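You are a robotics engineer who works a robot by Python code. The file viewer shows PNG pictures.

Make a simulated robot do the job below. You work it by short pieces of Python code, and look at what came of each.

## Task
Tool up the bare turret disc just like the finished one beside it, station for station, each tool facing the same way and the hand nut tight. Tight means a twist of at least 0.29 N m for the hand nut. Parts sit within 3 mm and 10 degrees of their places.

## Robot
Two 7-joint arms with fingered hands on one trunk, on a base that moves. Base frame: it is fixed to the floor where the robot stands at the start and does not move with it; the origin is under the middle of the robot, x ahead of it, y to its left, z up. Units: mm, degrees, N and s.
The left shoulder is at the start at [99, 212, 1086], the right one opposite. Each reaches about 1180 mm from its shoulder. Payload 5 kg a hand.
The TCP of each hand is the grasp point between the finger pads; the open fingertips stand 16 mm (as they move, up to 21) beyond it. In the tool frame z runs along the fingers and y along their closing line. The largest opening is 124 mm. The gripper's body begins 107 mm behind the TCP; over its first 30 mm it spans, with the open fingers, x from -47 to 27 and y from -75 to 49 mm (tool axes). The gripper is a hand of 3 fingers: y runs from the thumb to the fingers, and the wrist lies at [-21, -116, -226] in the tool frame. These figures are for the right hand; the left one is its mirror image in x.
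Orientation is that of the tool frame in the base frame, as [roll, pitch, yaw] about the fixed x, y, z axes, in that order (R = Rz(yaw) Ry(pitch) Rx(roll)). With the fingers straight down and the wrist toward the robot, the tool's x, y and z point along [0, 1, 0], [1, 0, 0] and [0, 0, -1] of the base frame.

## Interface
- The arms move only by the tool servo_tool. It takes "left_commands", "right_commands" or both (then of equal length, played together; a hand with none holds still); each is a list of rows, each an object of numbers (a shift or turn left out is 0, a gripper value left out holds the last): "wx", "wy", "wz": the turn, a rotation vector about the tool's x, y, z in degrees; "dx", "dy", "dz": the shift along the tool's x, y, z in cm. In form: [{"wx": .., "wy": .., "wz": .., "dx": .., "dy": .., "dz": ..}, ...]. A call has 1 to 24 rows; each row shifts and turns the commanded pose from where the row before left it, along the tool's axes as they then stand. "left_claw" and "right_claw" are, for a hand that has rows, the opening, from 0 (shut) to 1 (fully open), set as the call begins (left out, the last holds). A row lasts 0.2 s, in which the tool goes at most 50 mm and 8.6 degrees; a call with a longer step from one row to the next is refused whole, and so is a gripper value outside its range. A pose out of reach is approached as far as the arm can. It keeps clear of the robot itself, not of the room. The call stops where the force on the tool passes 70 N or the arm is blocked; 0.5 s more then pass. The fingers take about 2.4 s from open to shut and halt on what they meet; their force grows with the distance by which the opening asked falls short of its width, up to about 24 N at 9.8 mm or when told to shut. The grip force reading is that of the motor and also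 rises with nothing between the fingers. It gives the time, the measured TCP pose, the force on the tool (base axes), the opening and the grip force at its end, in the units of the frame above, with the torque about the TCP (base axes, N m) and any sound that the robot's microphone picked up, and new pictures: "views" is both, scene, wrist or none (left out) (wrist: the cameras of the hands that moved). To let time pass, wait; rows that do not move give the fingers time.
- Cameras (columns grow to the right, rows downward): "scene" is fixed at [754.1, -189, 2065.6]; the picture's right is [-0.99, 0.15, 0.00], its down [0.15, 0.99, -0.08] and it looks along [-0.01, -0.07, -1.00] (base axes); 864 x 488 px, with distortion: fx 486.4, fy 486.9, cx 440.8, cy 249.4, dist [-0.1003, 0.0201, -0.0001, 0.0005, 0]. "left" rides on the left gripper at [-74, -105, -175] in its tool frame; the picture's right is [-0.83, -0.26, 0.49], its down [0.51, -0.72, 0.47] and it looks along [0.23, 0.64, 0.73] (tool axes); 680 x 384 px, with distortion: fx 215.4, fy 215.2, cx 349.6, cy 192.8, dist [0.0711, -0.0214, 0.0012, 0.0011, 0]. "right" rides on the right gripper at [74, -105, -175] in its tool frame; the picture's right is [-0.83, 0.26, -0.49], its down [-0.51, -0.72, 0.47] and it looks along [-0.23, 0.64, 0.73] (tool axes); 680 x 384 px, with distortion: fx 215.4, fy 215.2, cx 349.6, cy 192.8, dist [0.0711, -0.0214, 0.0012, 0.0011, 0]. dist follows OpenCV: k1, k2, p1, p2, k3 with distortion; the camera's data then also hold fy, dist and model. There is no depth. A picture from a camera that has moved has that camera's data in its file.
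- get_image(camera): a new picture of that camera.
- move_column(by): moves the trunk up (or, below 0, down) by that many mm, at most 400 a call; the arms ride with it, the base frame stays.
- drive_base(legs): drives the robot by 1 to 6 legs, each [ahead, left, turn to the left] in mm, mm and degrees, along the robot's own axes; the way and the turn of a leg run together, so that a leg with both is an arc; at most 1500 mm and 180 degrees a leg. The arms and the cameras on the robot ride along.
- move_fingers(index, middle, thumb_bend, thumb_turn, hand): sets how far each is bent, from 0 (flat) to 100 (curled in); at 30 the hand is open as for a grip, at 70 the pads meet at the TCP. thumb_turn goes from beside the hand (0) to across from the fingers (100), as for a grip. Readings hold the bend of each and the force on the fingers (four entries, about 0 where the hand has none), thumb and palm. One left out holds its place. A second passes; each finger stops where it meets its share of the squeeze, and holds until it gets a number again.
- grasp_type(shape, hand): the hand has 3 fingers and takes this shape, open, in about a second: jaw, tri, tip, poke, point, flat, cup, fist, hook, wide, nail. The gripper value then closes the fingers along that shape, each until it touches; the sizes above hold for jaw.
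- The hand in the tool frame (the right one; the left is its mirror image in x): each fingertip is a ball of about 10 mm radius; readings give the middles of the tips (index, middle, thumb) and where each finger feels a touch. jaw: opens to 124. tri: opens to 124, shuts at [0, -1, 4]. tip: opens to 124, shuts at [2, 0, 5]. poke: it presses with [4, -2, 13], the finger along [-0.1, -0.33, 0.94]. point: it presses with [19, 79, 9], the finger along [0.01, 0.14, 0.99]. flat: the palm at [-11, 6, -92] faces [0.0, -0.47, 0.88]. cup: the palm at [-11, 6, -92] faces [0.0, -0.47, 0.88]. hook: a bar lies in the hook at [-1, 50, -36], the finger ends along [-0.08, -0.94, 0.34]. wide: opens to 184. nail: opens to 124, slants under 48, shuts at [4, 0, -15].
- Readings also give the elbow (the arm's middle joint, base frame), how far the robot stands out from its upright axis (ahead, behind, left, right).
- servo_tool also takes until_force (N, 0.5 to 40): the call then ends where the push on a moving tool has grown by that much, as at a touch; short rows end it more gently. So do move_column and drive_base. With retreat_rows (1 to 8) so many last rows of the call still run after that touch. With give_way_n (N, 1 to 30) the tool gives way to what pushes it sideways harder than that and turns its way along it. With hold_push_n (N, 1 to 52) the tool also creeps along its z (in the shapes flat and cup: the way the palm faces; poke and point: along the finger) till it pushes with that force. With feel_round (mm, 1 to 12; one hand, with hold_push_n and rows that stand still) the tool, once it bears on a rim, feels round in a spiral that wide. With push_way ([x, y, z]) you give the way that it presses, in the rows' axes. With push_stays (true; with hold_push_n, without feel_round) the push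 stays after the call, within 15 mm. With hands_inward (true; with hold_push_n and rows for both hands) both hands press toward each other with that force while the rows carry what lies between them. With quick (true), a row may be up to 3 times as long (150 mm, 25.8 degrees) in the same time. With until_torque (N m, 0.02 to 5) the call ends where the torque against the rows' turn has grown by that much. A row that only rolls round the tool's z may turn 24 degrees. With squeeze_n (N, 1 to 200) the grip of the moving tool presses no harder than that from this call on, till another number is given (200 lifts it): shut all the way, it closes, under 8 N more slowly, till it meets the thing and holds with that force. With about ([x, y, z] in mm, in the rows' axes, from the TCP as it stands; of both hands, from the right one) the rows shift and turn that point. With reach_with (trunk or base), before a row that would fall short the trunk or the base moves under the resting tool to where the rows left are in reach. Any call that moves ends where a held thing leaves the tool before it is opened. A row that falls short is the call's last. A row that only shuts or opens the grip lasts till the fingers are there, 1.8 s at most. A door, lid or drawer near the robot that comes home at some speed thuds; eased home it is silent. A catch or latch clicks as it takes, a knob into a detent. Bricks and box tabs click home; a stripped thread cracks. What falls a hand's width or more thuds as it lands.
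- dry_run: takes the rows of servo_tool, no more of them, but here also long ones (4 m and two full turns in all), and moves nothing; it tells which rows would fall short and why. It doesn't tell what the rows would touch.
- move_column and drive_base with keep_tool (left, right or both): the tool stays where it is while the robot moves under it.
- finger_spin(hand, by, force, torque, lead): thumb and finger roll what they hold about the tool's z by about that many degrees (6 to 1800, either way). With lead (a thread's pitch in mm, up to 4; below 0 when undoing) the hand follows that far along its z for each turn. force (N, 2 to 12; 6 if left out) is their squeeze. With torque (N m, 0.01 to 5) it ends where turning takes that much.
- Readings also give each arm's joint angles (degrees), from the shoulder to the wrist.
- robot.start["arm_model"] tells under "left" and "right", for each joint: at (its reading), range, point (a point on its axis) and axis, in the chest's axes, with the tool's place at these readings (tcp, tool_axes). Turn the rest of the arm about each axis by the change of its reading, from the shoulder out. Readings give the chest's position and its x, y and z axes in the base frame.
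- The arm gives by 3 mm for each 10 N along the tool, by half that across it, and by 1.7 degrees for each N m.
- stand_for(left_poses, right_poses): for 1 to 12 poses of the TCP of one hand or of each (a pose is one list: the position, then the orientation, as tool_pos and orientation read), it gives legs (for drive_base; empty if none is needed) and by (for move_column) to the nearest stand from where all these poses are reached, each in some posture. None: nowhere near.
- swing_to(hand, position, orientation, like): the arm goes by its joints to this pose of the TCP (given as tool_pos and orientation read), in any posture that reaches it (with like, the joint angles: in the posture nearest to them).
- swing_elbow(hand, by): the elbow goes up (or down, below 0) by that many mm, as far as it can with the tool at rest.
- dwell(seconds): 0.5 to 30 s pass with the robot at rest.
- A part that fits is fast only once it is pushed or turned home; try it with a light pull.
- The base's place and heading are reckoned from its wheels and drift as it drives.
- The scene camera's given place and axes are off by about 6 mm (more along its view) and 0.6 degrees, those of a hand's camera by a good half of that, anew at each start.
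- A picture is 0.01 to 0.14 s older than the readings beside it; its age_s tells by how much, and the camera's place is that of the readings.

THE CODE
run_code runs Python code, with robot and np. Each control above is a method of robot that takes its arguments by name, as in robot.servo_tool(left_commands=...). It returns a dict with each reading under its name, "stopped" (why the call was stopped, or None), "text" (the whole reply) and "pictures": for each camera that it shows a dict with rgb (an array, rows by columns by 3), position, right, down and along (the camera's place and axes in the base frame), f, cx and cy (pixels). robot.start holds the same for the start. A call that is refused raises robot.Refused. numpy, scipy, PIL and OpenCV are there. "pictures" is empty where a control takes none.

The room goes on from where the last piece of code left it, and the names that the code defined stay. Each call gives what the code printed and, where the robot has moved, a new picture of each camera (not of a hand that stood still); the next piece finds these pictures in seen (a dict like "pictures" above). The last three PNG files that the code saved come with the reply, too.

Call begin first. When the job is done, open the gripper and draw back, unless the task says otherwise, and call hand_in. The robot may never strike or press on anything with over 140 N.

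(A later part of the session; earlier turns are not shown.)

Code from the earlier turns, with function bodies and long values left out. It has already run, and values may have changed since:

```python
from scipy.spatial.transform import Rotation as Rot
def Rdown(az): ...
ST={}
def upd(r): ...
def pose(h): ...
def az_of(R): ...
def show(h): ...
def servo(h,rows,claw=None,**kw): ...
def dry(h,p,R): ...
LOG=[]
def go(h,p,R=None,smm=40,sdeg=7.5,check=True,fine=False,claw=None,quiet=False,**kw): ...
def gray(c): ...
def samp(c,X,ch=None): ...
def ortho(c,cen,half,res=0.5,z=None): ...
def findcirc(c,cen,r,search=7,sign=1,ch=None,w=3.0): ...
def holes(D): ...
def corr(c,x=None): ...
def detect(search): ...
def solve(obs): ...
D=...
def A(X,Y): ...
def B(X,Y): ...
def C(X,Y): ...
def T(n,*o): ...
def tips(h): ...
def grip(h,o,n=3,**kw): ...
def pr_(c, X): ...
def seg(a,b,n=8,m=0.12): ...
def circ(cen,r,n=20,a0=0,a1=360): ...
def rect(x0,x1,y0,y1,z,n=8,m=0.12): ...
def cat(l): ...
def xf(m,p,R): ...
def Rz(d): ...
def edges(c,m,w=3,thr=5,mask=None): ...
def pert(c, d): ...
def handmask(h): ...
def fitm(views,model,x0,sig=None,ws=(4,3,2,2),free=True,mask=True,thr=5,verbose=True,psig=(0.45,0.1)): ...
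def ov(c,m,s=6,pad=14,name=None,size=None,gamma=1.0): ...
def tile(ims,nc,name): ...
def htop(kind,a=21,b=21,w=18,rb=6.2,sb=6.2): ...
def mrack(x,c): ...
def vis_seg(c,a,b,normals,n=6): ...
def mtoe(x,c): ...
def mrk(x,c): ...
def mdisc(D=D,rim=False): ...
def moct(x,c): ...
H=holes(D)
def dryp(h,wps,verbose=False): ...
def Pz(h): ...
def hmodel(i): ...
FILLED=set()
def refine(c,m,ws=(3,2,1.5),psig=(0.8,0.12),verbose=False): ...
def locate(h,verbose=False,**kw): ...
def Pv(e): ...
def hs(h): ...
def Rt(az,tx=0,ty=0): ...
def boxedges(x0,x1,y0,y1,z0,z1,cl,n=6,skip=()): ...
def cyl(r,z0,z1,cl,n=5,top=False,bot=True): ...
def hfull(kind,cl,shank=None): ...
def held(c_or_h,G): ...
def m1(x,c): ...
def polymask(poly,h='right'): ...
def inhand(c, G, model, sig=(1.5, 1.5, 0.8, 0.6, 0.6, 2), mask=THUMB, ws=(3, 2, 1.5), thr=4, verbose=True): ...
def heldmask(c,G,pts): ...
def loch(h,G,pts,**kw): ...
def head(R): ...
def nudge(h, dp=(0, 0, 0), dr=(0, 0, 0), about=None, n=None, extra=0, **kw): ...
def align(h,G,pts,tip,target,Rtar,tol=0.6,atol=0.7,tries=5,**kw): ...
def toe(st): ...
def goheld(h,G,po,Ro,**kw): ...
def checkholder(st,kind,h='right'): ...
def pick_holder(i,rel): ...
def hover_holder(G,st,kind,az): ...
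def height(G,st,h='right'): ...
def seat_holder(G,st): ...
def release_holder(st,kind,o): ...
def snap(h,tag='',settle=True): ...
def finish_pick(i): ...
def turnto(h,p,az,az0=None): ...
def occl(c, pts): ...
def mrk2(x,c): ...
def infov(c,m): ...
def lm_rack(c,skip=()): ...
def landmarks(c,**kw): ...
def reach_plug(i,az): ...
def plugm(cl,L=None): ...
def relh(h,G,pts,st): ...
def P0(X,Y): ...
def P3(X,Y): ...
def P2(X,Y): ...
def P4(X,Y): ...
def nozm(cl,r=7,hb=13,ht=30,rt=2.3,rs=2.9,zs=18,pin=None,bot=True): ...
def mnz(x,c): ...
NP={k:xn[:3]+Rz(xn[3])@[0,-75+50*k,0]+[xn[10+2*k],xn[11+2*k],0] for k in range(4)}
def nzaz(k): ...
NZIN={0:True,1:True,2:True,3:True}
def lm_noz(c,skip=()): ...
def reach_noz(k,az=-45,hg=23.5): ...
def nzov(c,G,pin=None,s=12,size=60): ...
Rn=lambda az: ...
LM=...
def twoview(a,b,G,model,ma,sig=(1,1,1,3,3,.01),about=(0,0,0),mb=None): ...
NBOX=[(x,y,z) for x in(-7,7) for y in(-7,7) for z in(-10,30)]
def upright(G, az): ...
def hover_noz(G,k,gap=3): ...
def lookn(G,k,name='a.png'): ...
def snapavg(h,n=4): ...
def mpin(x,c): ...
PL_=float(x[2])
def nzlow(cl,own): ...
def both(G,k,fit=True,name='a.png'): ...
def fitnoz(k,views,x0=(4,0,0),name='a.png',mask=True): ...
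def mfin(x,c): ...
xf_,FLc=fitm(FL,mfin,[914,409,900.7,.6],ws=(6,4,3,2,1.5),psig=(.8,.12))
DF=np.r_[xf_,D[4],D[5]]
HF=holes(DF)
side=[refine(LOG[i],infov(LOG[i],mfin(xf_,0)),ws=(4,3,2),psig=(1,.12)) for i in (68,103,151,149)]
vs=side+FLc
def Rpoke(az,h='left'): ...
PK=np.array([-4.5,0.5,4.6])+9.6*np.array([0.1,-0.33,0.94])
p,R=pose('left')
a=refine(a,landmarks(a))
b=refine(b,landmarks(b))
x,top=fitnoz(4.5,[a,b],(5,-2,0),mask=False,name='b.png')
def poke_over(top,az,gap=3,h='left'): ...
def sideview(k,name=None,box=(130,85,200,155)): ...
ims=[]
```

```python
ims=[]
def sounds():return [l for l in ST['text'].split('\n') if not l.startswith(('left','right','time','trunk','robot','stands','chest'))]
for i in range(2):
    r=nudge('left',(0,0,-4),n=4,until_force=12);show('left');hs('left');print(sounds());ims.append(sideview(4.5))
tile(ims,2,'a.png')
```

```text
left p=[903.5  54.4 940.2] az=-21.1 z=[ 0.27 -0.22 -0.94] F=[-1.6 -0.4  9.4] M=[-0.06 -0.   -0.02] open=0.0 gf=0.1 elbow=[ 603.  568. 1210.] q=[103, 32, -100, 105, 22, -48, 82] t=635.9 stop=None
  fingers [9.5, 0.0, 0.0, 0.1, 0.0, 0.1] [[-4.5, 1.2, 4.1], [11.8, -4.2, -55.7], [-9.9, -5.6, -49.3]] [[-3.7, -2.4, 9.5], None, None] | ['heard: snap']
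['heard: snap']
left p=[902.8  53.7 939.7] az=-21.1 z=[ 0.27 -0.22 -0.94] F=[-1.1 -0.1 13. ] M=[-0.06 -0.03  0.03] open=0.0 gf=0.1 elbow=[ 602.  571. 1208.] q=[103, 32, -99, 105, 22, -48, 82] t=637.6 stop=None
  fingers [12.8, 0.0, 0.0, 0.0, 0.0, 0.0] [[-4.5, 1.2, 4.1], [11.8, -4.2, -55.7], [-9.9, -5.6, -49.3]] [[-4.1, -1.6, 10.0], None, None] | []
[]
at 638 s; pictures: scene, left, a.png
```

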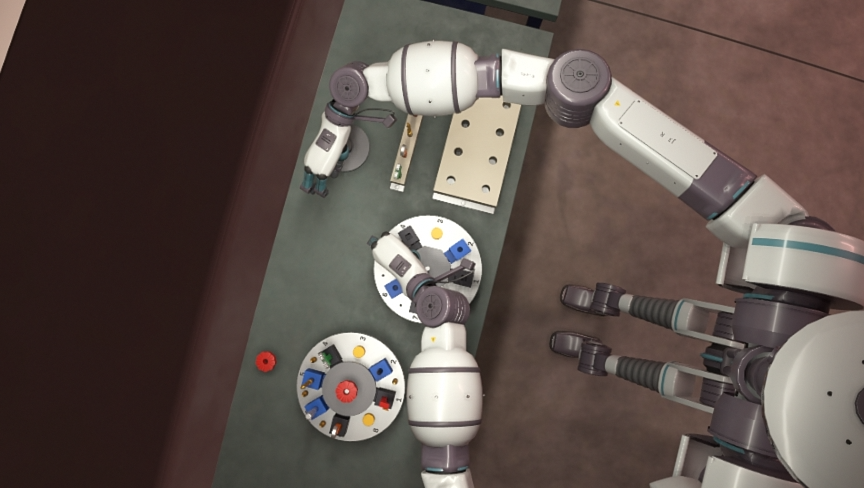

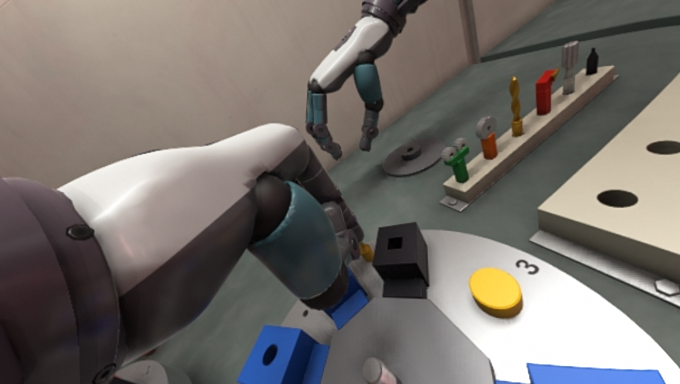

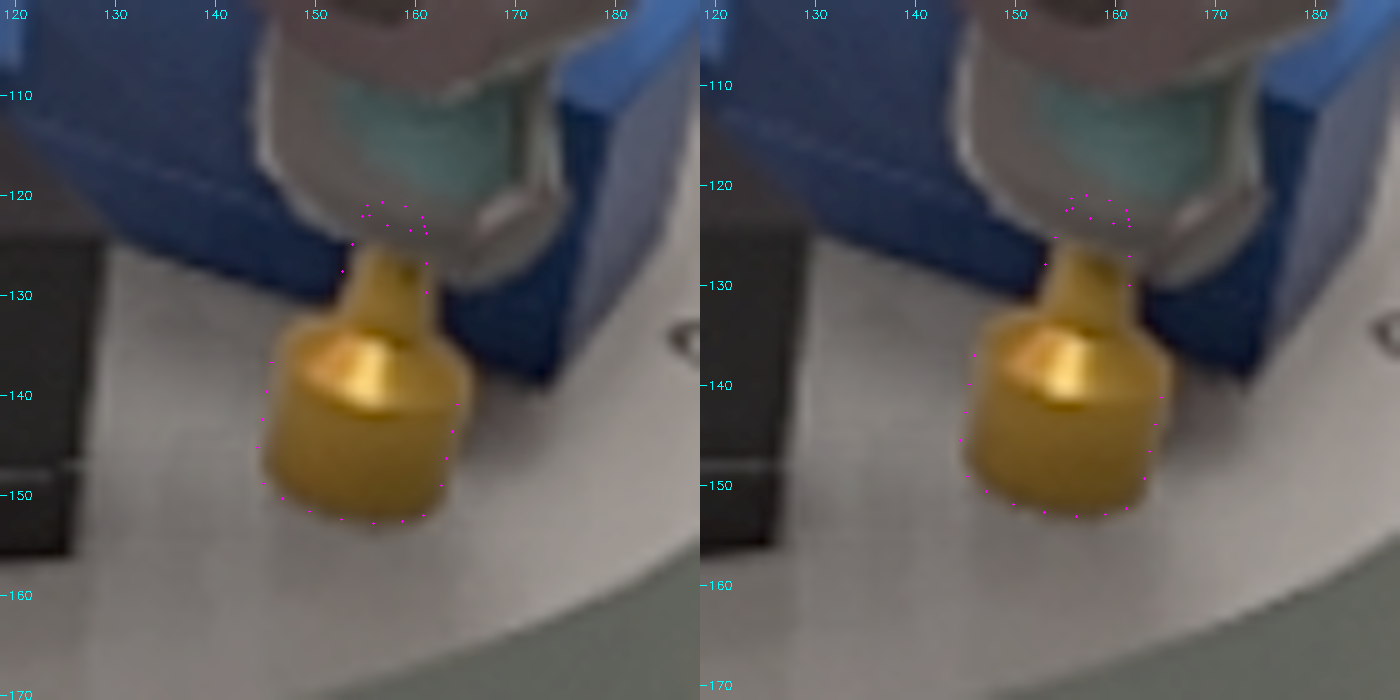

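```python
nudge('left',(0,0,25),n=6);FILLED.add(4.5)
p,R=pose('left');go('left',[p[0]-10,p[1]+20,1010],-22,smm=15)
upd(robot.grasp_type(shape='tip',hand='left'));grip('left',0.13,n=2)
def pick_noz(k):
    go('left',[700,270,1010],-45,smm=30,quiet=True)
    e=reach_noz(k,hg=23)
    grip('left',0.004,n=6,squeeze_n=12);hs('left')
    c=snap('left');e=refine(c,lm_noz(c,(k,)))
    G=(e['pose'][1].T@(NP[k]-e['pose'][0]),e['pose'][1].T@Rz(0));print(G[0])
    r=nudge('left',(0,0,22),n=11,until_force=8);show('left');hs('left');NZIN[k]=False
    nzov(snap('left'),G,pin=(2.6,10.8));
    if r['stopped']:raise RuntimeError('stuck')
    p,R=pose('left');go('left',[p[0],p[1]-10,1005],smm=20,quiet=True)
    go('left',[790,170,1010],smm=25,quiet=True)
    return G
def gauge_noz(G):
    spot=H[4.5]+[14,-6,58]
    goheld('left',G,spot+[0,0,15],upright(G,-22),smm=25,quiet=True)
    goheld('left',G,spot,upright(G,-22),smm=10);hs('left')
    G,d,a,b=both(G,4.5);G,d,a,b=both(G,4.5)
    return G
Gn=pick_noz(1)
_both=both
def both(G,k,fit=True,name='a.png'):
    a=snapavg('left',2);a['mask']=heldmask(a,G,NBOX);a=refine(a,landmarks(a))
    b=snapavg('right',2);b=refine(b,landmarks(b))
    if fit:G,ms=twoview(a,b,G,nzlow,LM,about=(0,0,24),sig=(.7,.7,1,5,5,.01))
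    po,Ro=held(a,G);pt=po+Ro@[0,0,-PL_];print('  tip rel',(pt-H[k]).round(2),'tilt',np.degrees(Ro[:2,2]).round(1),a['q'],b['q'],'G',(G[0]+G[1]@[0,0,-PL_]).round(2))
    ims=[]
    for c in(a,b):
        m=[xf(nzlow(Ro.T@(c['position']-po),c is a),po,Ro)]
        if np.linalg.norm(pt-H[k])<20:m.append(circ(H[k],2.9,16))
        ims.append(ov(c,cat(m),14,size=50,gamma=.7))
    tile(ims,2,name);return G,pt-H[k],a,b
Gn=gauge_noz(Gn)
```

```text
left p=[ 894.3   74.2 1010.3] az=-22.1 z=[ 0.  0. -1.] F=[-0.4  0.2  0.6] M=[-0.01 -0.02 -0.01] open=0.0 gf=0.0 elbow=[ 623.  536. 1321.] q=[118, 28, -103, 101, 60, -57, 62] t=641.3 stop=None
left p=[691.4 357.9 948.9] az=-45.1 z=[ 0.04 -0.04 -1.  ] F=[-0.2  0.6 -0.1] M=[-0.04  0.01 -0.02] open=15.3 gf=0.1 elbow=[ 345.  793. 1286.] q=[119, 74, -114, 129, 69, -35, 16] t=649.1 stop=None
  err [-0.36  0.04 -2.81] (465, 0.21)
  err [-0.26  0.01 -0.44] (462, 0.2)
  err [ 0.1   0.4  -0.73] (426, 0.21)
  fingers [11.9, 0.0, 0.1, 0.1, 11.3, 0.1] [[-3.2, 8.6, 6.3], [12.0, -3.2, -68.8], [-0.5, -10.3, 2.7]] [[-1.8, 1.5, 7.2], None, [-0.2, -4.1, 6.1]] | []
[-1.24 -1.81 27.79]
left p=[693.6 359.6 908.5] az=-45.0 z=[ 0.05 -0.04 -1.  ] F=[-0.7 -0.2  0.3] M=[ 0.02  0.03 -0.01] open=0.1 gf=11.3 elbow=[ 353.  788. 1272.] q=[115, 73, -115, 127, 63, -32, 19] t=659.8 stop=None
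  fingers [11.6, 0.0, 0.0, 0.1, 11.2, 0.0] [[-3.2, 8.6, 6.3], [11.8, -3.1, -69.9], [-0.5, -10.3, 2.7]] [[-2.5, 1.5, 6.0], None, [-1.0, -3.4, 6.5]] | []
left p=[918.2  43.1 987.8] az=-22.2 z=[ 0.06 -0.02 -1.  ] F=[ 0.8 -0.3 -0.5] M=[-0.    0.01  0.03] open=0.1 gf=11.8 elbow=[ 636.  510. 1293.] q=[115, 24, -103, 97, 54, -55, 64] t=667.3 stop=None
  fingers [12.7, 0.1, 0.0, 0.0, 12.9, 0.0] [[-3.0, 7.8, 5.6], [12.1, -3.0, -70.6], [-0.1, -9.6, 4.4]] [[-2.0, 2.7, 5.6], None, [-0.8, -4.4, 5.6]] | []
fit [-0.27 -0.24 -1.1  -0.02 -1.94 -0.  ] sd [0.45 0.42 0.21 0.92 1.08 0.01] n 42 med|r| 0.25
  tip rel [13.41 -5.54 49.36] tilt [0.8 1.9] (109, 0.15) (198, 0.2) G [-2.72 -2.7  37.49]
fit [-0.22  0.03  0.16 -0.2   0.11 -0.  ] sd [0.46 0.43 0.2  0.96 1.09 0.01] n 42 med|r| 0.24
  tip rel [13.47 -5.78 49.39] tilt [0.6 1.9] (110, 0.15) (199, 0.21) G [-2.87 -2.54 37.65]
at 669 s; pictures: scene, left, a.png
```

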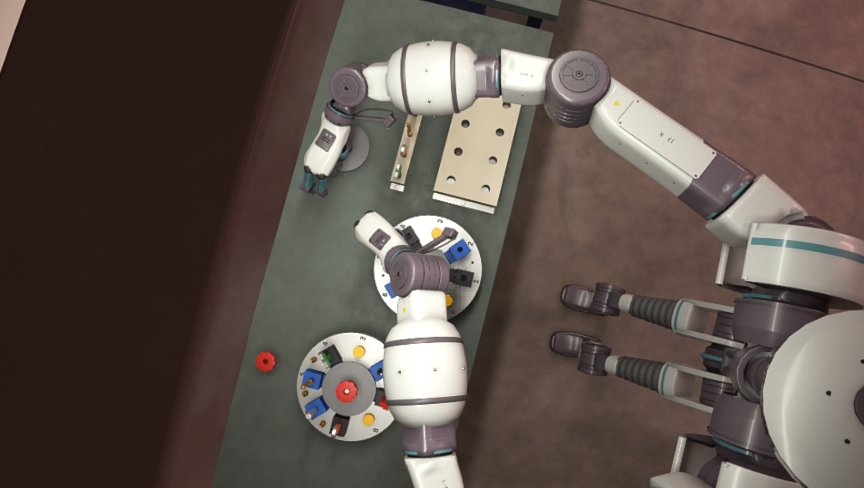

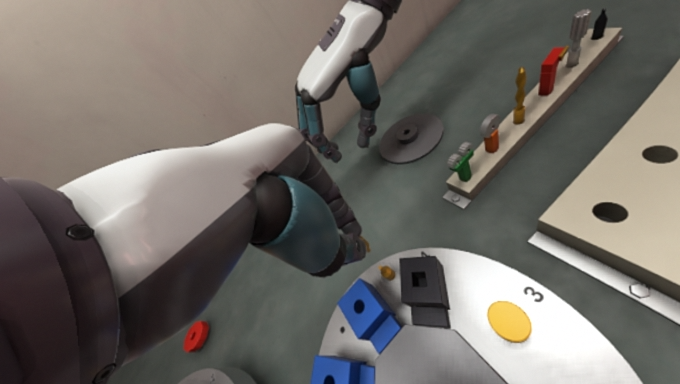

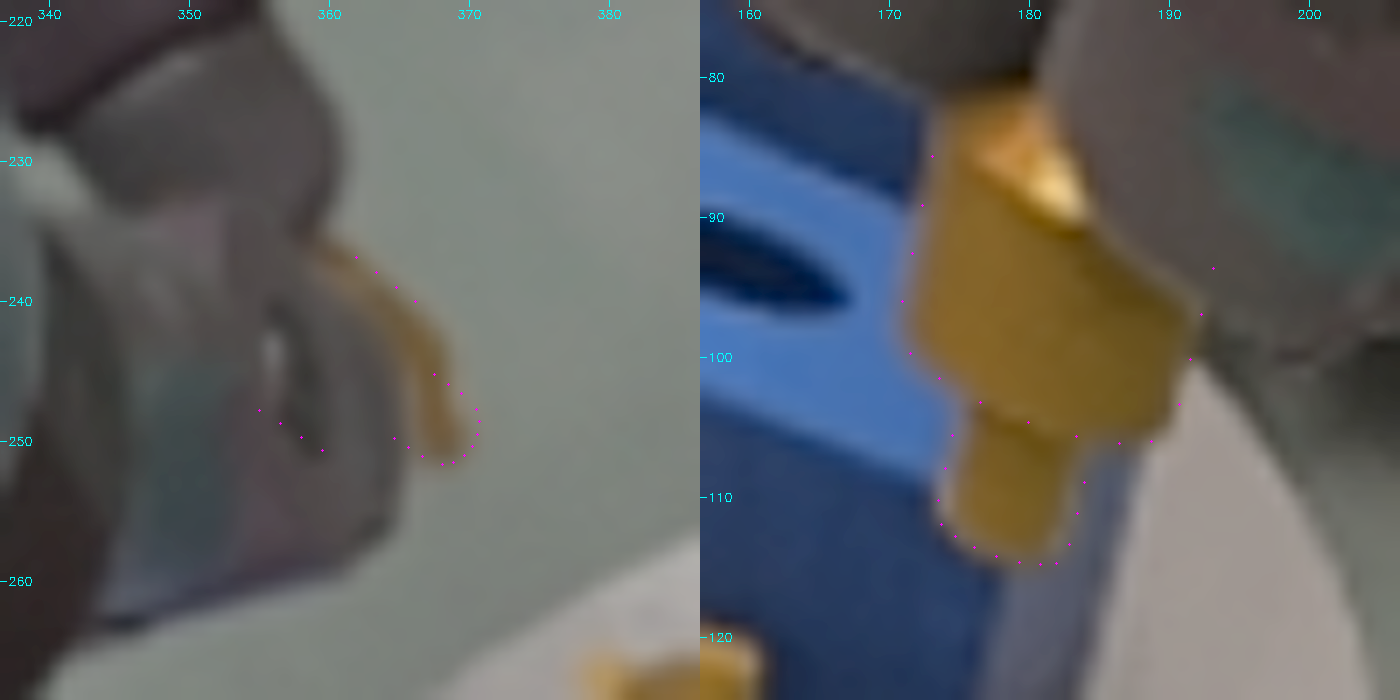

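```python
def hover_noz(G,k,gap=3):
    az=nzaz(k);Ro=upright(G,az);p0,R0=pose('left')
    po,_=held('left',G)
    if po[2]<970:goheld('left',G,[po[0],po[1],978],held('left',G)[1],smm=20,quiet=True)
    if abs(az-az_of(R0))>90:
        goheld('left',G,(po*[1,1,0]+H[k]*[1,1,0])/2+[0,0,978],upright(G,(az+az_of(R0))/2),smm=20,quiet=True)
    goheld('left',G,H[k]*[1,1,0]+[0,0,978],Ro,smm=20)
    goheld('left',G,H[k]+[0,0,PL_+18],Ro,smm=12,quiet=True)
    align('left',G,NBOX,(0,0,-PL_),H[k]+[0,0,18],Ro,tol=1.5,tries=2,atol=1)
    r=nudge('left',(0,0,gap-18),n=6,until_force=3)
    if r['stopped']:show('left');hs('left');raise RuntimeError('touch')
    align('left',G,NBOX,(0,0,-PL_),H[k]+[0,0,gap],Ro,tol=0.35,tries=10,atol=1)
    return Ro
def lookn(G,k,name=None):
    e=loch('left',G,NBOX);po,Ro=held(e,G);pt=po+Ro@[0,0,-PL_]
    print('  tip rel',(pt-H[k]).round(2),e['q'])
    im=ov(e,cat([xf(nzlow(Ro.T@(e['position']-po),True),po,Ro),circ(H[k],2.9,16)]),16,size=40,gamma=.7,name=name)
    return pt-H[k],im
Gn=(Gn[0]+[0.25,0,0],Gn[1])
Ro=hover_noz(Gn,5.5)
d,i1=lookn(Gn,5.5)
r=nudge('left',(-d[0]*.5,-d[1]*.5,-12),n=12,until_force=3);show('left');hs('left')
d,i2=lookn(Gn,5.5);tile([i1,i2],2,'a.png')
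```

```text
left p=[ 902.5  133.3 1003.9] az=23.1 z=[ 0.04  0.05 -1.  ] F=[-0.6  0.6 -1.1] M=[-0.03  0.02 -0.01] open=0.1 gf=12.4 elbow=[ 636.  507. 1307.] q=[116, 24, -102, 101, 52, -89, 102] t=671.9 stop=None
  align 0 err [ 0.83  0.74 -2.47] rot [-0.18 -0.15 -0.02] (173, 0.23)
  align 1 err [ 1.11 -0.11 -0.41] rot [-0.15 -0.08  0.04] (174, 0.25)
  align 0 err [ 0.28 -0.15 -0.14] rot [-0.18 -0.17  0.  ] (162, 0.24)
  tip rel [-0.26  0.17  3.15] (164, 0.25)
left p=[903.6 132.6 938.7] az=23.1 z=[ 0.04  0.06 -1.  ] F=[0.3 0.  0.5] M=[ 0.   -0.01  0.  ] open=0.1 gf=12.0 elbow=[ 641.  498. 1271.] q=[112, 22, -104, 99, 47, -86, 104] t=678.8 stop=stopped in row 4 (left hand): the force on the tool changed by as much as was asked; the commanded pose now lies on the row's line, as far along as the tool got
  fingers [11.9, 0.0, 0.0, 0.0, 11.9, 0.0] [[-2.5, 9.4, 5.5], [12.1, -3.0, -70.6], [0.6, -11.1, 2.7]] [[-3.0, 1.9, 6.9], None, [-1.2, -3.2, 5.4]] | ["stopped in row 4 (left hand): the force on the tool changed by as much as was asked; the commanded pose now lies on the row's line, as far along as the tool got"]
  tip rel [-0.3  -0.2   1.39] (164, 0.28)
at 679 s; pictures: scene, left, a.png
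```

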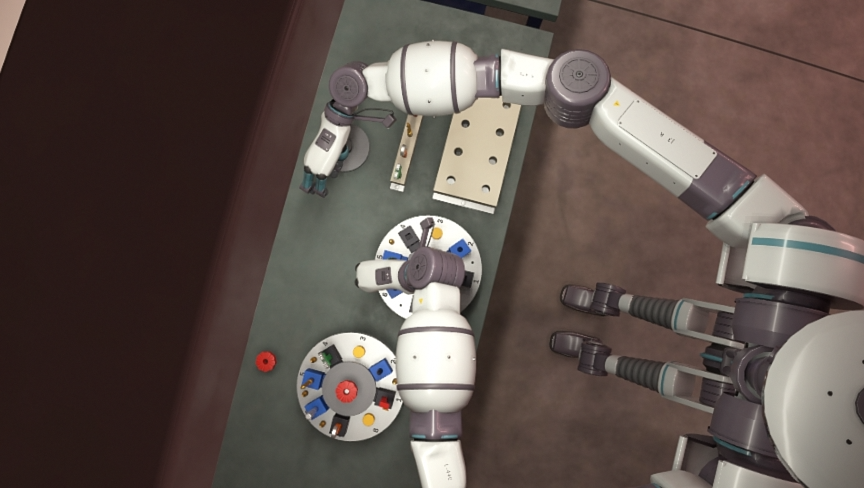

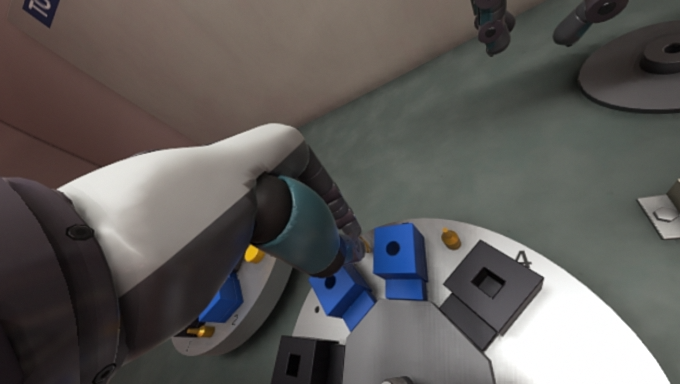

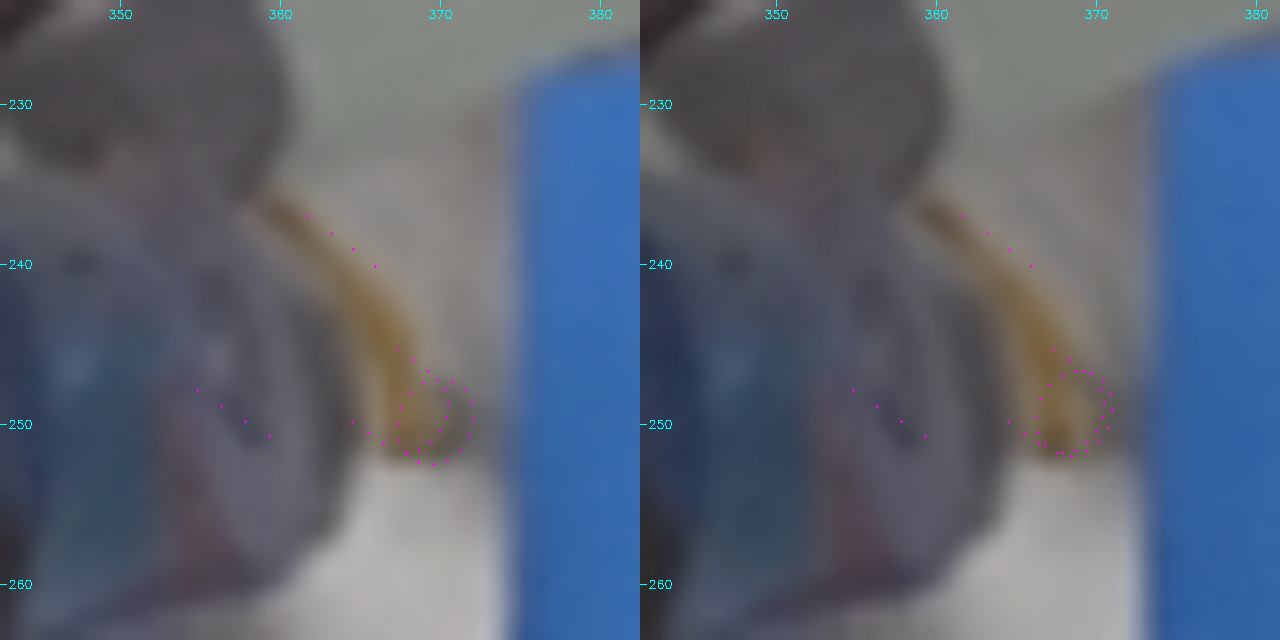

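```python
r=servo('left',[{}]*3,hold_push_n=2.5,feel_round=2,push_way=[float(x) for x in pose('left')[1].T@[0,0,-1]]);show('left');hs('left');print(sounds())
d,i2=lookn(Gn,5.5,'a.png')
```

```text
left p=[900.7 134.2 936.3] az=23.5 z=[ 0.05  0.06 -1.  ] F=[ 1.  -0.1 -0.1] M=[-0.01  0.01 -0.02] open=0.1 gf=11.9 elbow=[ 636.  507. 1256.] q=[110, 23, -103, 99, 45, -88, 104] t=696.4 stop=None
  fingers [12.3, 0.1, 0.0, 0.0, 11.0, 0.0] [[-5.4, 7.8, 6.3], [12.1, -3.0, -70.6], [-0.7, -11.0, 3.8]] [[-3.8, 1.2, 7.1], None, [-3.2, -2.7, 5.4]] | []
['the left tool went since the first touch: [-1.7, 1.8, -2.1]']
  tip rel [-2.36  1.54 -0.91] (165, 0.26)
at 697 s; pictures: scene, a.png
```

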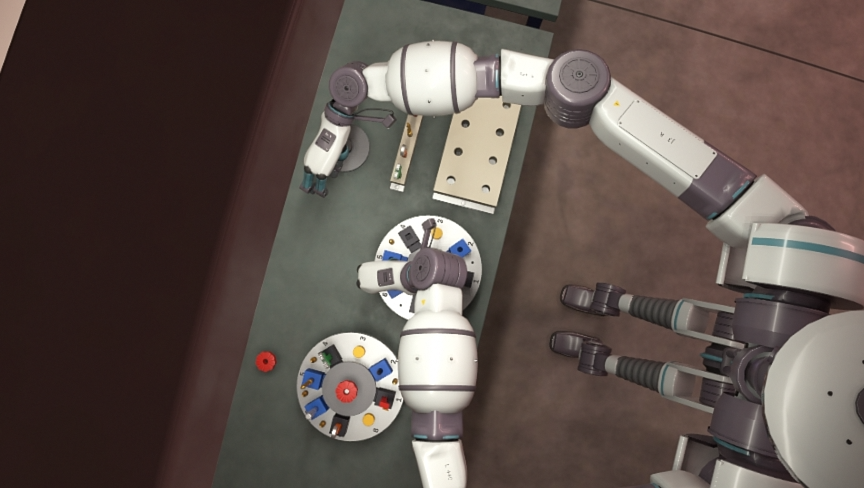

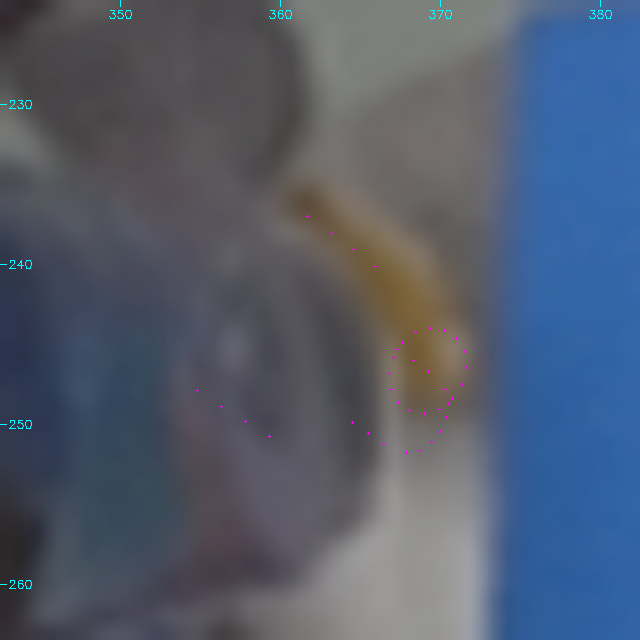

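```python
nudge('left',(2.2,-1.5,-0.5),n=3);d,i1=lookn(Gn,5.5);hs('left')
r=nudge('left',(-d[0]*.7,-d[1]*.7,-7),n=7,until_force=4);show('left');hs('left');print(sounds())
d,i2=lookn(Gn,5.5);tile([i1,i2],2,'a.png')
```

```text
tip rel [-0.28 -0.58 -0.88] (165, 0.29)
  fingers [11.3, 0.1, 0.1, 0.1, 11.3, 0.0] [[-5.4, 7.8, 6.3], [12.1, -3.0, -70.6], [-0.7, -11.0, 3.8]] [[-4.2, 2.1, 6.5], None, [-3.5, -3.5, 5.1]] | []
left p=[903.3 133.4 933.5] az=23.6 z=[ 0.05  0.06 -1.  ] F=[-0.2  0.3 -0.2] M=[0.01 0.01 0.03] open=0.1 gf=12.3 elbow=[ 636.  503. 1254.] q=[110, 23, -102, 99, 45, -87, 104] t=700.1 stop=stopped in row 6 (left hand): the force on the tool changed by as much as was asked; the commanded pose now lies on the row's line, as far along as the tool got
  fingers [11.5, 0.1, 0.0, 0.0, 11.3, 0.0] [[-5.4, 7.8, 6.3], [12.1, -3.0, -70.6], [-0.7, -11.0, 3.8]] [[-3.9, 1.9, 5.7], None, [-2.8, -3.5, 4.9]] | ["stopped in row 6 (left hand): the force on the tool changed by as much as was asked; the commanded pose now lies on the row's line, as far along as the tool got"]
["stopped in row 6 (left hand): the force on the tool changed by as much as was asked; the commanded pose now lies on the row's line, as far along as the tool got"]
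  tip rel [-0.27 -0.19 -4.34] (163, 0.32)
at 701 s; pictures: scene, left, a.png
```

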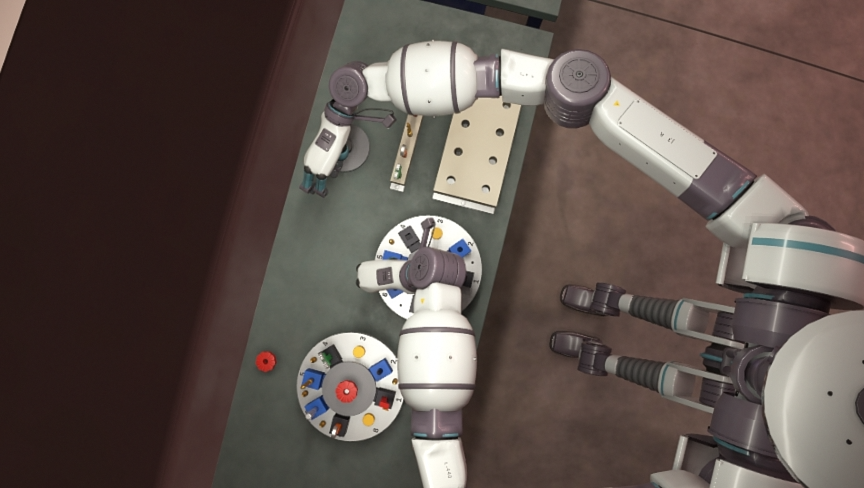

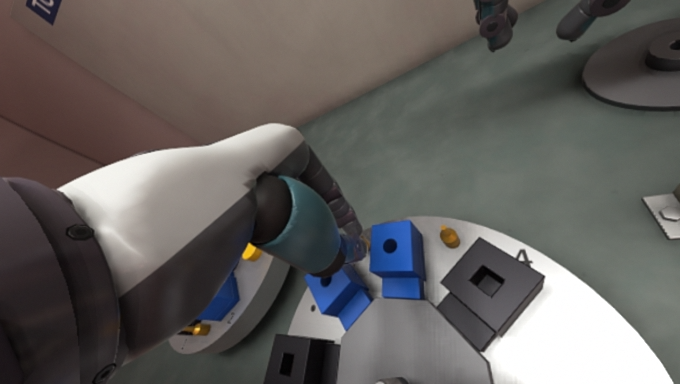

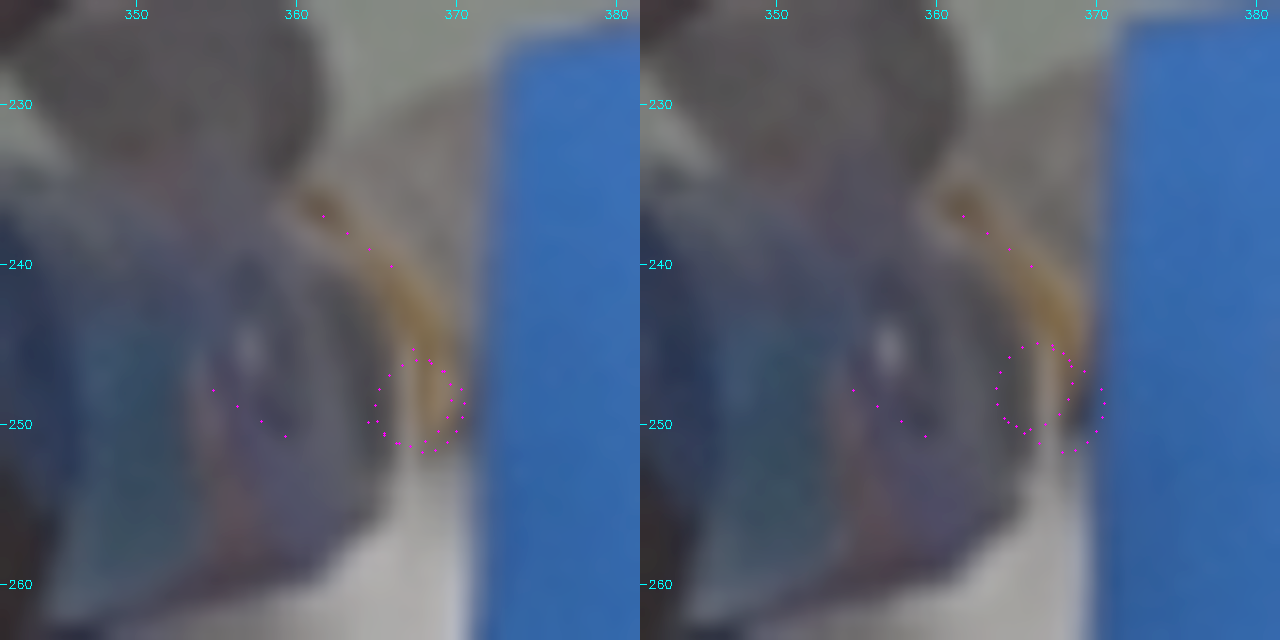

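```python
R=pose('left')[1]
r=nudge('left',R@[1.2,0,0]+[0,0,-6],n=6,until_force=16);show('left');hs('left');print(sounds())
d,i1=lookn(Gn,5.5)
if not any('snap' in s for s in sounds()) and not r['stopped']:
    r=nudge('left',[0,0,-6],n=6,until_force=10);show('left');hs('left');print(sounds())
d,i2=lookn(Gn,5.5);tile([i1,i2],2,'a.png')
```

```text
left p=[903.6 133.  931.4] az=23.5 z=[ 0.05  0.06 -1.  ] F=[-0.2 -0.2  8.7] M=[-0.04 -0.02  0.02] open=0.1 gf=12.1 elbow=[ 637.  501. 1251.] q=[109, 23, -102, 99, 44, -87, 104] t=702.0 stop=None
  fingers [14.2, 0.0, 0.0, 0.0, 13.4, 0.1] [[-5.4, 7.8, 6.3], [12.1, -3.0, -70.6], [-0.7, -11.0, 3.8]] [[-4.3, 1.4, 7.1], None, [-2.4, -4.3, 5.6]] | []
[]
  tip rel [-0.6   0.75 -6.67] (158, 0.25)
left p=[901.4 135.2 926.5] az=23.5 z=[ 0.05  0.06 -1.  ] F=[ 0.3 -0.1  9.6] M=[-0.02 -0.04  0.  ] open=0.1 gf=12.2 elbow=[ 635.  500. 1249.] q=[109, 23, -103, 99, 44, -87, 104] t=704.0 stop=None
  fingers [14.9, 0.1, 0.0, 0.0, 13.6, 0.0] [[-5.4, 7.8, 6.3], [12.1, -3.0, -70.6], [-0.7, -11.0, 3.8]] [[-4.0, 1.5, 7.5], None, [-3.7, -3.7, 5.8]] | ['heard: snap']
['heard: snap']
  tip rel [ -0.85   0.92 -10.73] (163, 0.28)
at 705 s; pictures: scene, left, a.png
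```

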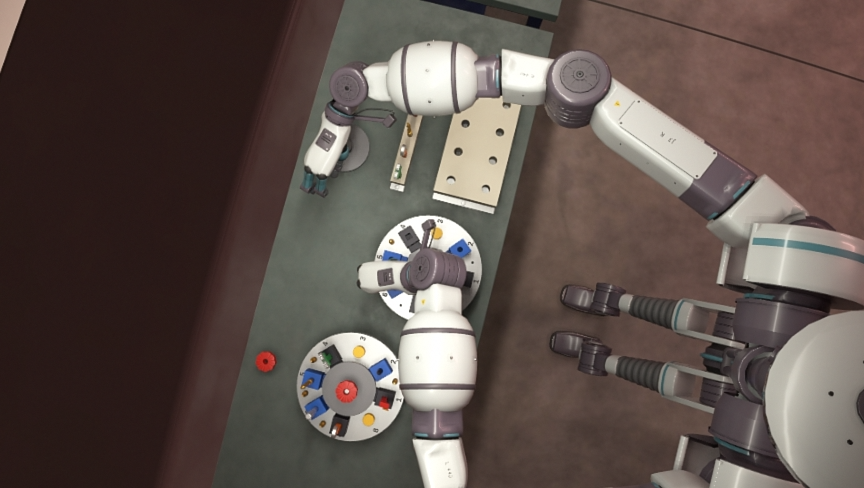

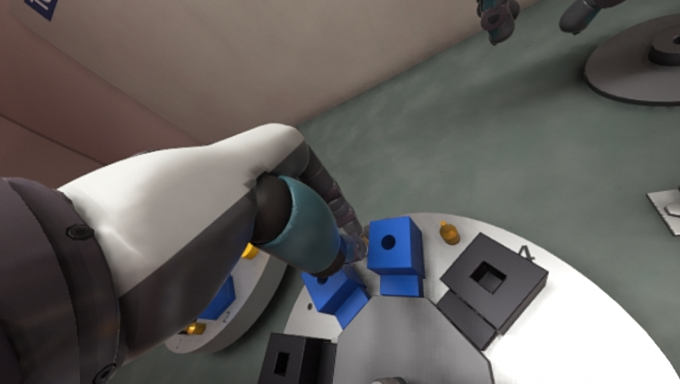

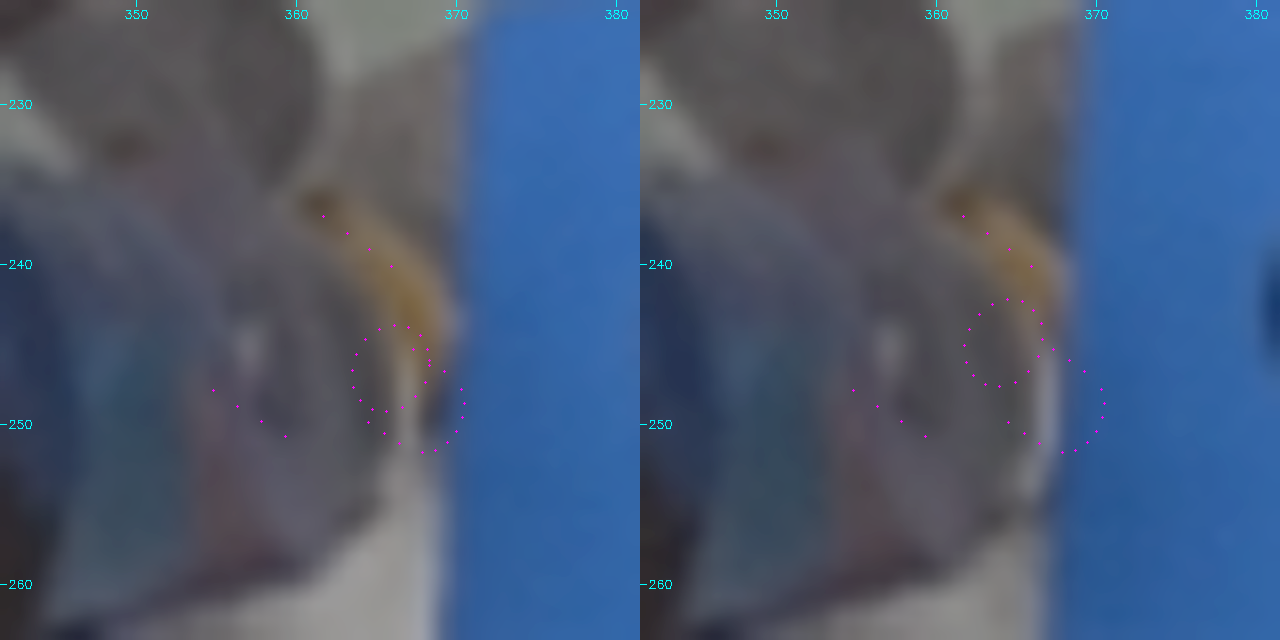

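```python
def leave_noz(k):
    nudge('left',(0,0,3.5),n=2);grip('left',0.1,n=4);hs('left')
    r=nudge('left',(0,0,30),n=8,until_force=3)
    if r['stopped']:show('left');raise RuntimeError('caught')
    FILLED.add(k);p,R=pose('left');az=az_of(R)
    go('left',np.r_[p[:2],975]+Rdown(az)@[22,0,0],az,smm=15,quiet=True)
    a=snapavg('left',2);a=refine(a,landmarks(a))
    x,_=fitm([a],lambda x,c:xf(nozm(c['position']-H[k],6.3,13,30.1,2.1),H[k]+[0,0,x[0]],np.eye(3)),[0],free=False,mask=False,ws=(3,2))
    ov(a,xf(nozm(a['position']-H[k],6.3,13,30.1,2.1),H[k],np.eye(3)),12,size=50,gamma=.7,name='b.png')
    p,R=pose('left');go('left',np.r_[p[:2],1010],az,smm=15,quiet=True);grip('left',0.13,n=2)
leave_noz(5.5)
Gn=pick_noz(2)
Gn=gauge_noz(Gn)
```

```text
fingers [0.0, 0.0, 0.1, 0.0, 0.0, 0.1] [[-3.0, 15.7, 5.3], [12.6, -4.9, -57.5], [-0.2, -16.8, 3.6]] [[-3.2, 1.9, 6.1], None, [-2.1, -2.7, 4.7]] | []
fit [0.03] sd [0.75] n 23 med|r| 0.3
left p=[693.3 409.2 947.3] az=-45.2 z=[ 0.04 -0.04 -1.  ] F=[ 0.4 -0.5 -0.5] M=[0.01 0.05 0.  ] open=17.1 gf=0.0 elbow=[ 300.  803. 1276.] q=[113, 79, -107, 126, 78, -36, 3] t=717.7 stop=None
  err [ 0.23  0.48 -2.09] (391, 0.2)
  err [ 0.32  0.52 -1.08] (393, 0.2)
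  err [ 0.75 -0.71 -0.78] (332, 0.21)
  err [-0.42  0.01  0.21] (331, 0.22)
  fingers [8.4, 0.0, 0.0, 0.0, 9.7, 0.0] [[-3.3, 10.1, 4.5], [12.5, -4.6, -70.0], [-0.1, -10.2, 2.6]] [[-2.4, 4.4, 5.6], None, [-1.0, -3.5, 6.8]] | []
[-2.01 -0.83 27.37]
left p=[692.3 408.  908.9] az=-44.7 z=[ 0.04 -0.04 -1.  ] F=[-0.1  0.2  0.1] M=[-0.04  0.02 -0.02] open=2.6 gf=6.0 elbow=[ 309.  803. 1268.] q=[110, 78, -110, 125, 73, -32, 6] t=729.8 stop=None
  fingers [5.4, 0.1, 0.0, 0.0, 5.1, 0.0] [[-3.4, 11.0, 5.9], [11.5, -3.4, -71.2], [-0.1, -10.2, 2.6]] [[-2.0, 3.7, 5.7], None, [-2.7, -2.0, 5.3]] | []
left p=[916.2  44.7 985.8] az=-21.8 z=[ 0.06 -0.02 -1.  ] F=[ 0.3 -0.5 -0.4] M=[-0.03 -0.01  0.01] open=1.5 gf=11.8 elbow=[ 632.  513. 1275.] q=[112, 25, -99, 97, 52, -58, 63] t=737.5 stop=None
  fingers [11.4, 0.0, 0.1, 0.0, 11.3, 0.0] [[-3.4, 11.0, 5.9], [12.0, -3.2, -71.2], [0.3, -9.0, 2.8]] [[-1.8, 4.2, 4.3], None, [-1.1, -1.1, 4.3]] | []
fit [ 0.23  0.79 -0.99 -0.76  0.34  0.  ] sd [0.46 0.43 0.22 0.98 1.11 0.01] n 41 med|r| 0.25
  tip rel [13.09 -5.17 48.32] tilt [-0.9  0. ] (113, 0.17) (203, 0.2) G [-1.59 -0.21 37.23]
fit [ 0.02  0.46 -0.08  0.73 -0.42  0.  ] sd [0.46 0.42 0.21 0.96 1.1  0.01] n 41 med|r| 0.26
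  tip rel [13.02 -5.42 48.42] tilt [-0.   0.1] (114, 0.16) (202, 0.2) G [-1.82 -0.19 37.13]
at 740 s; pictures: scene, left, b.png, a.png
```

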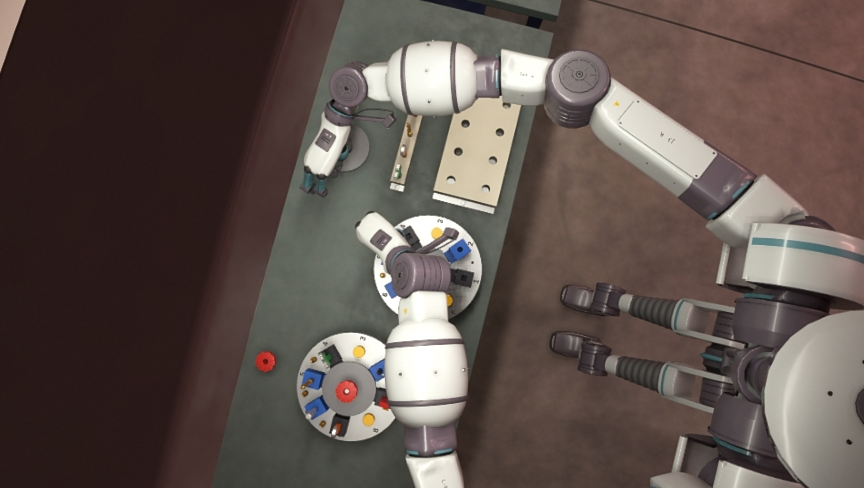

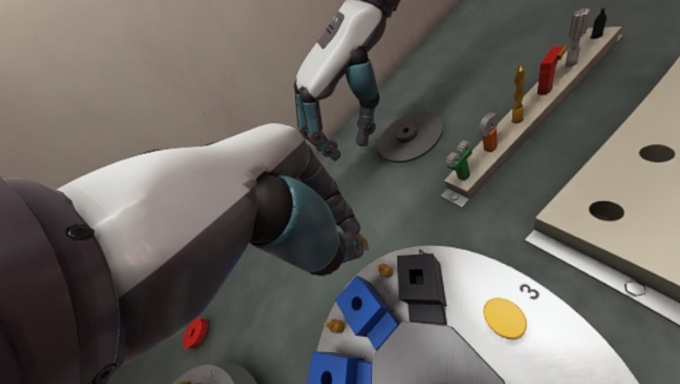

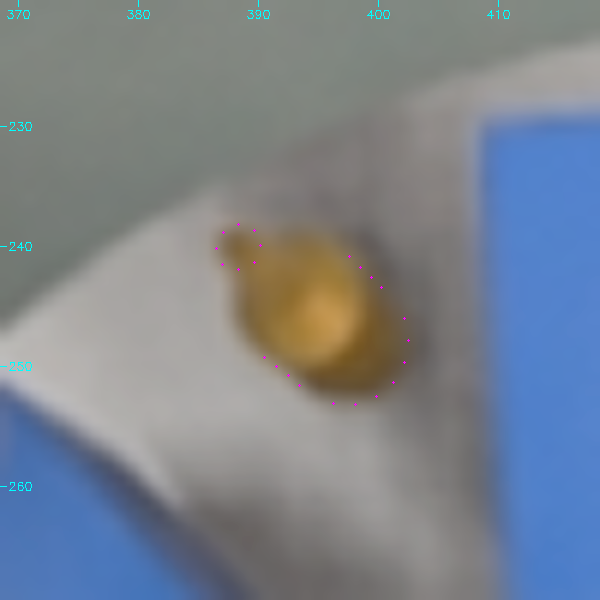

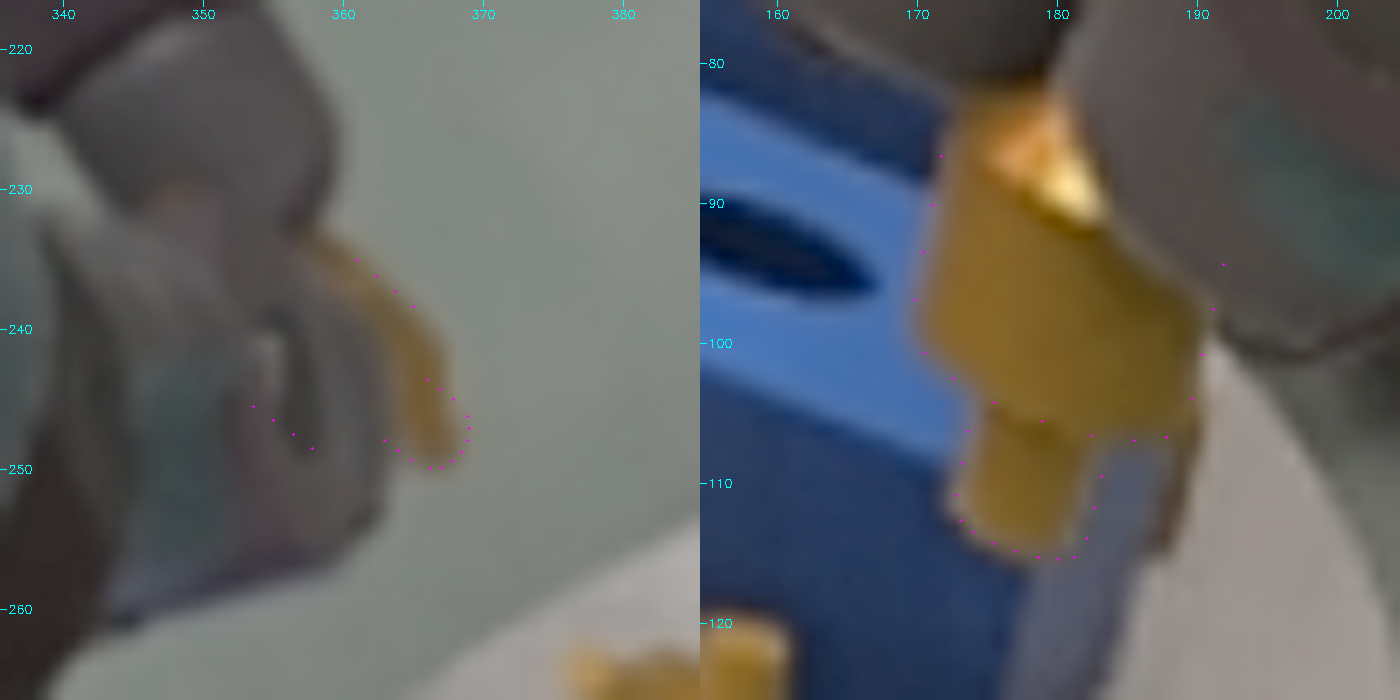

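```python
Gn=(Gn[0]+[0.25,-0.4,0.7],Gn[1])
Ro=hover_noz(Gn,6.5)
d,i1=lookn(Gn,6.5)
r=nudge('left',(-d[0]*.5,-d[1]*.5,-12),n=12,until_force=3);show('left');hs('left')
d,i2=lookn(Gn,6.5);tile([i1,i2],2,'a.png')
```

```text
left p=[ 842.6  188.8 1004.5] az=68.1 z=[ 0.02  0.05 -1.  ] F=[ 0.7 -0.9 -0.7] M=[0.01 0.   0.03] open=1.0 gf=12.0 elbow=[ 640.  489. 1321.] q=[119, 21, -105, 100, 70, -110, 143] t=743.2 stop=None
  align 0 err [ 0.88  1.11 -0.33] rot [ 0.   -0.16  0.1 ] (148, 0.16)
  align 0 err [ 1.1   1.03 -0.47] rot [ 0.02 -0.12  0.16] (139, 0.16)
  align 1 err [ 0.45 -0.05 -0.58] rot [ 0.03 -0.18  0.16] (137, 0.16)
  align 2 err [ 0.46 -0.09 -0.57] rot [ 0.03 -0.18  0.15] (137, 0.18)
  align 3 err [-0.17  0.82  0.63] rot [ 0.03  0.13 -0.19] (134, 0.2)
  align 4 err [-0.76 -0.51  0.24] rot [ 0.1   0.17 -0.09] (132, 0.15)
  align 5 err [ 0.15 -0.26  0.4 ] rot [ 0.02  0.2  -0.14] (133, 0.18)
  tip rel [-0.14  0.26  2.61] (132, 0.16)
left p=[842.2 190.2 934. ] az=68.3 z=[ 0.02  0.05 -1.  ] F=[0.2 0.2 0.6] M=[-0.02 -0.01  0.  ] open=0.0 gf=12.3 elbow=[ 647.  466. 1325.] q=[119, 18, -114, 98, 71, -101, 148] t=755.6 stop=stopped in row 9 (left hand): the force on the tool changed by as much as was asked; the commanded pose now lies on the row's line, as far along as the tool got
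  fingers [11.1, 0.0, 0.2, 0.0, 10.8, 0.1] [[-2.9, 11.0, 5.2], [12.0, -3.2, -71.2], [0.1, -8.2, 2.7]] [[-3.1, 4.4, 5.2], None, [-1.0, 0.2, 4.9]] | ["stopped in row 9 (left hand): the force on the tool changed by as much as was asked; the commanded pose now lies on the row's line, as far along as the tool got"]
  tip rel [ 0.24 -0.1  -2.75] (130, 0.16)
at 756 s; pictures: scene, left, a.png
```

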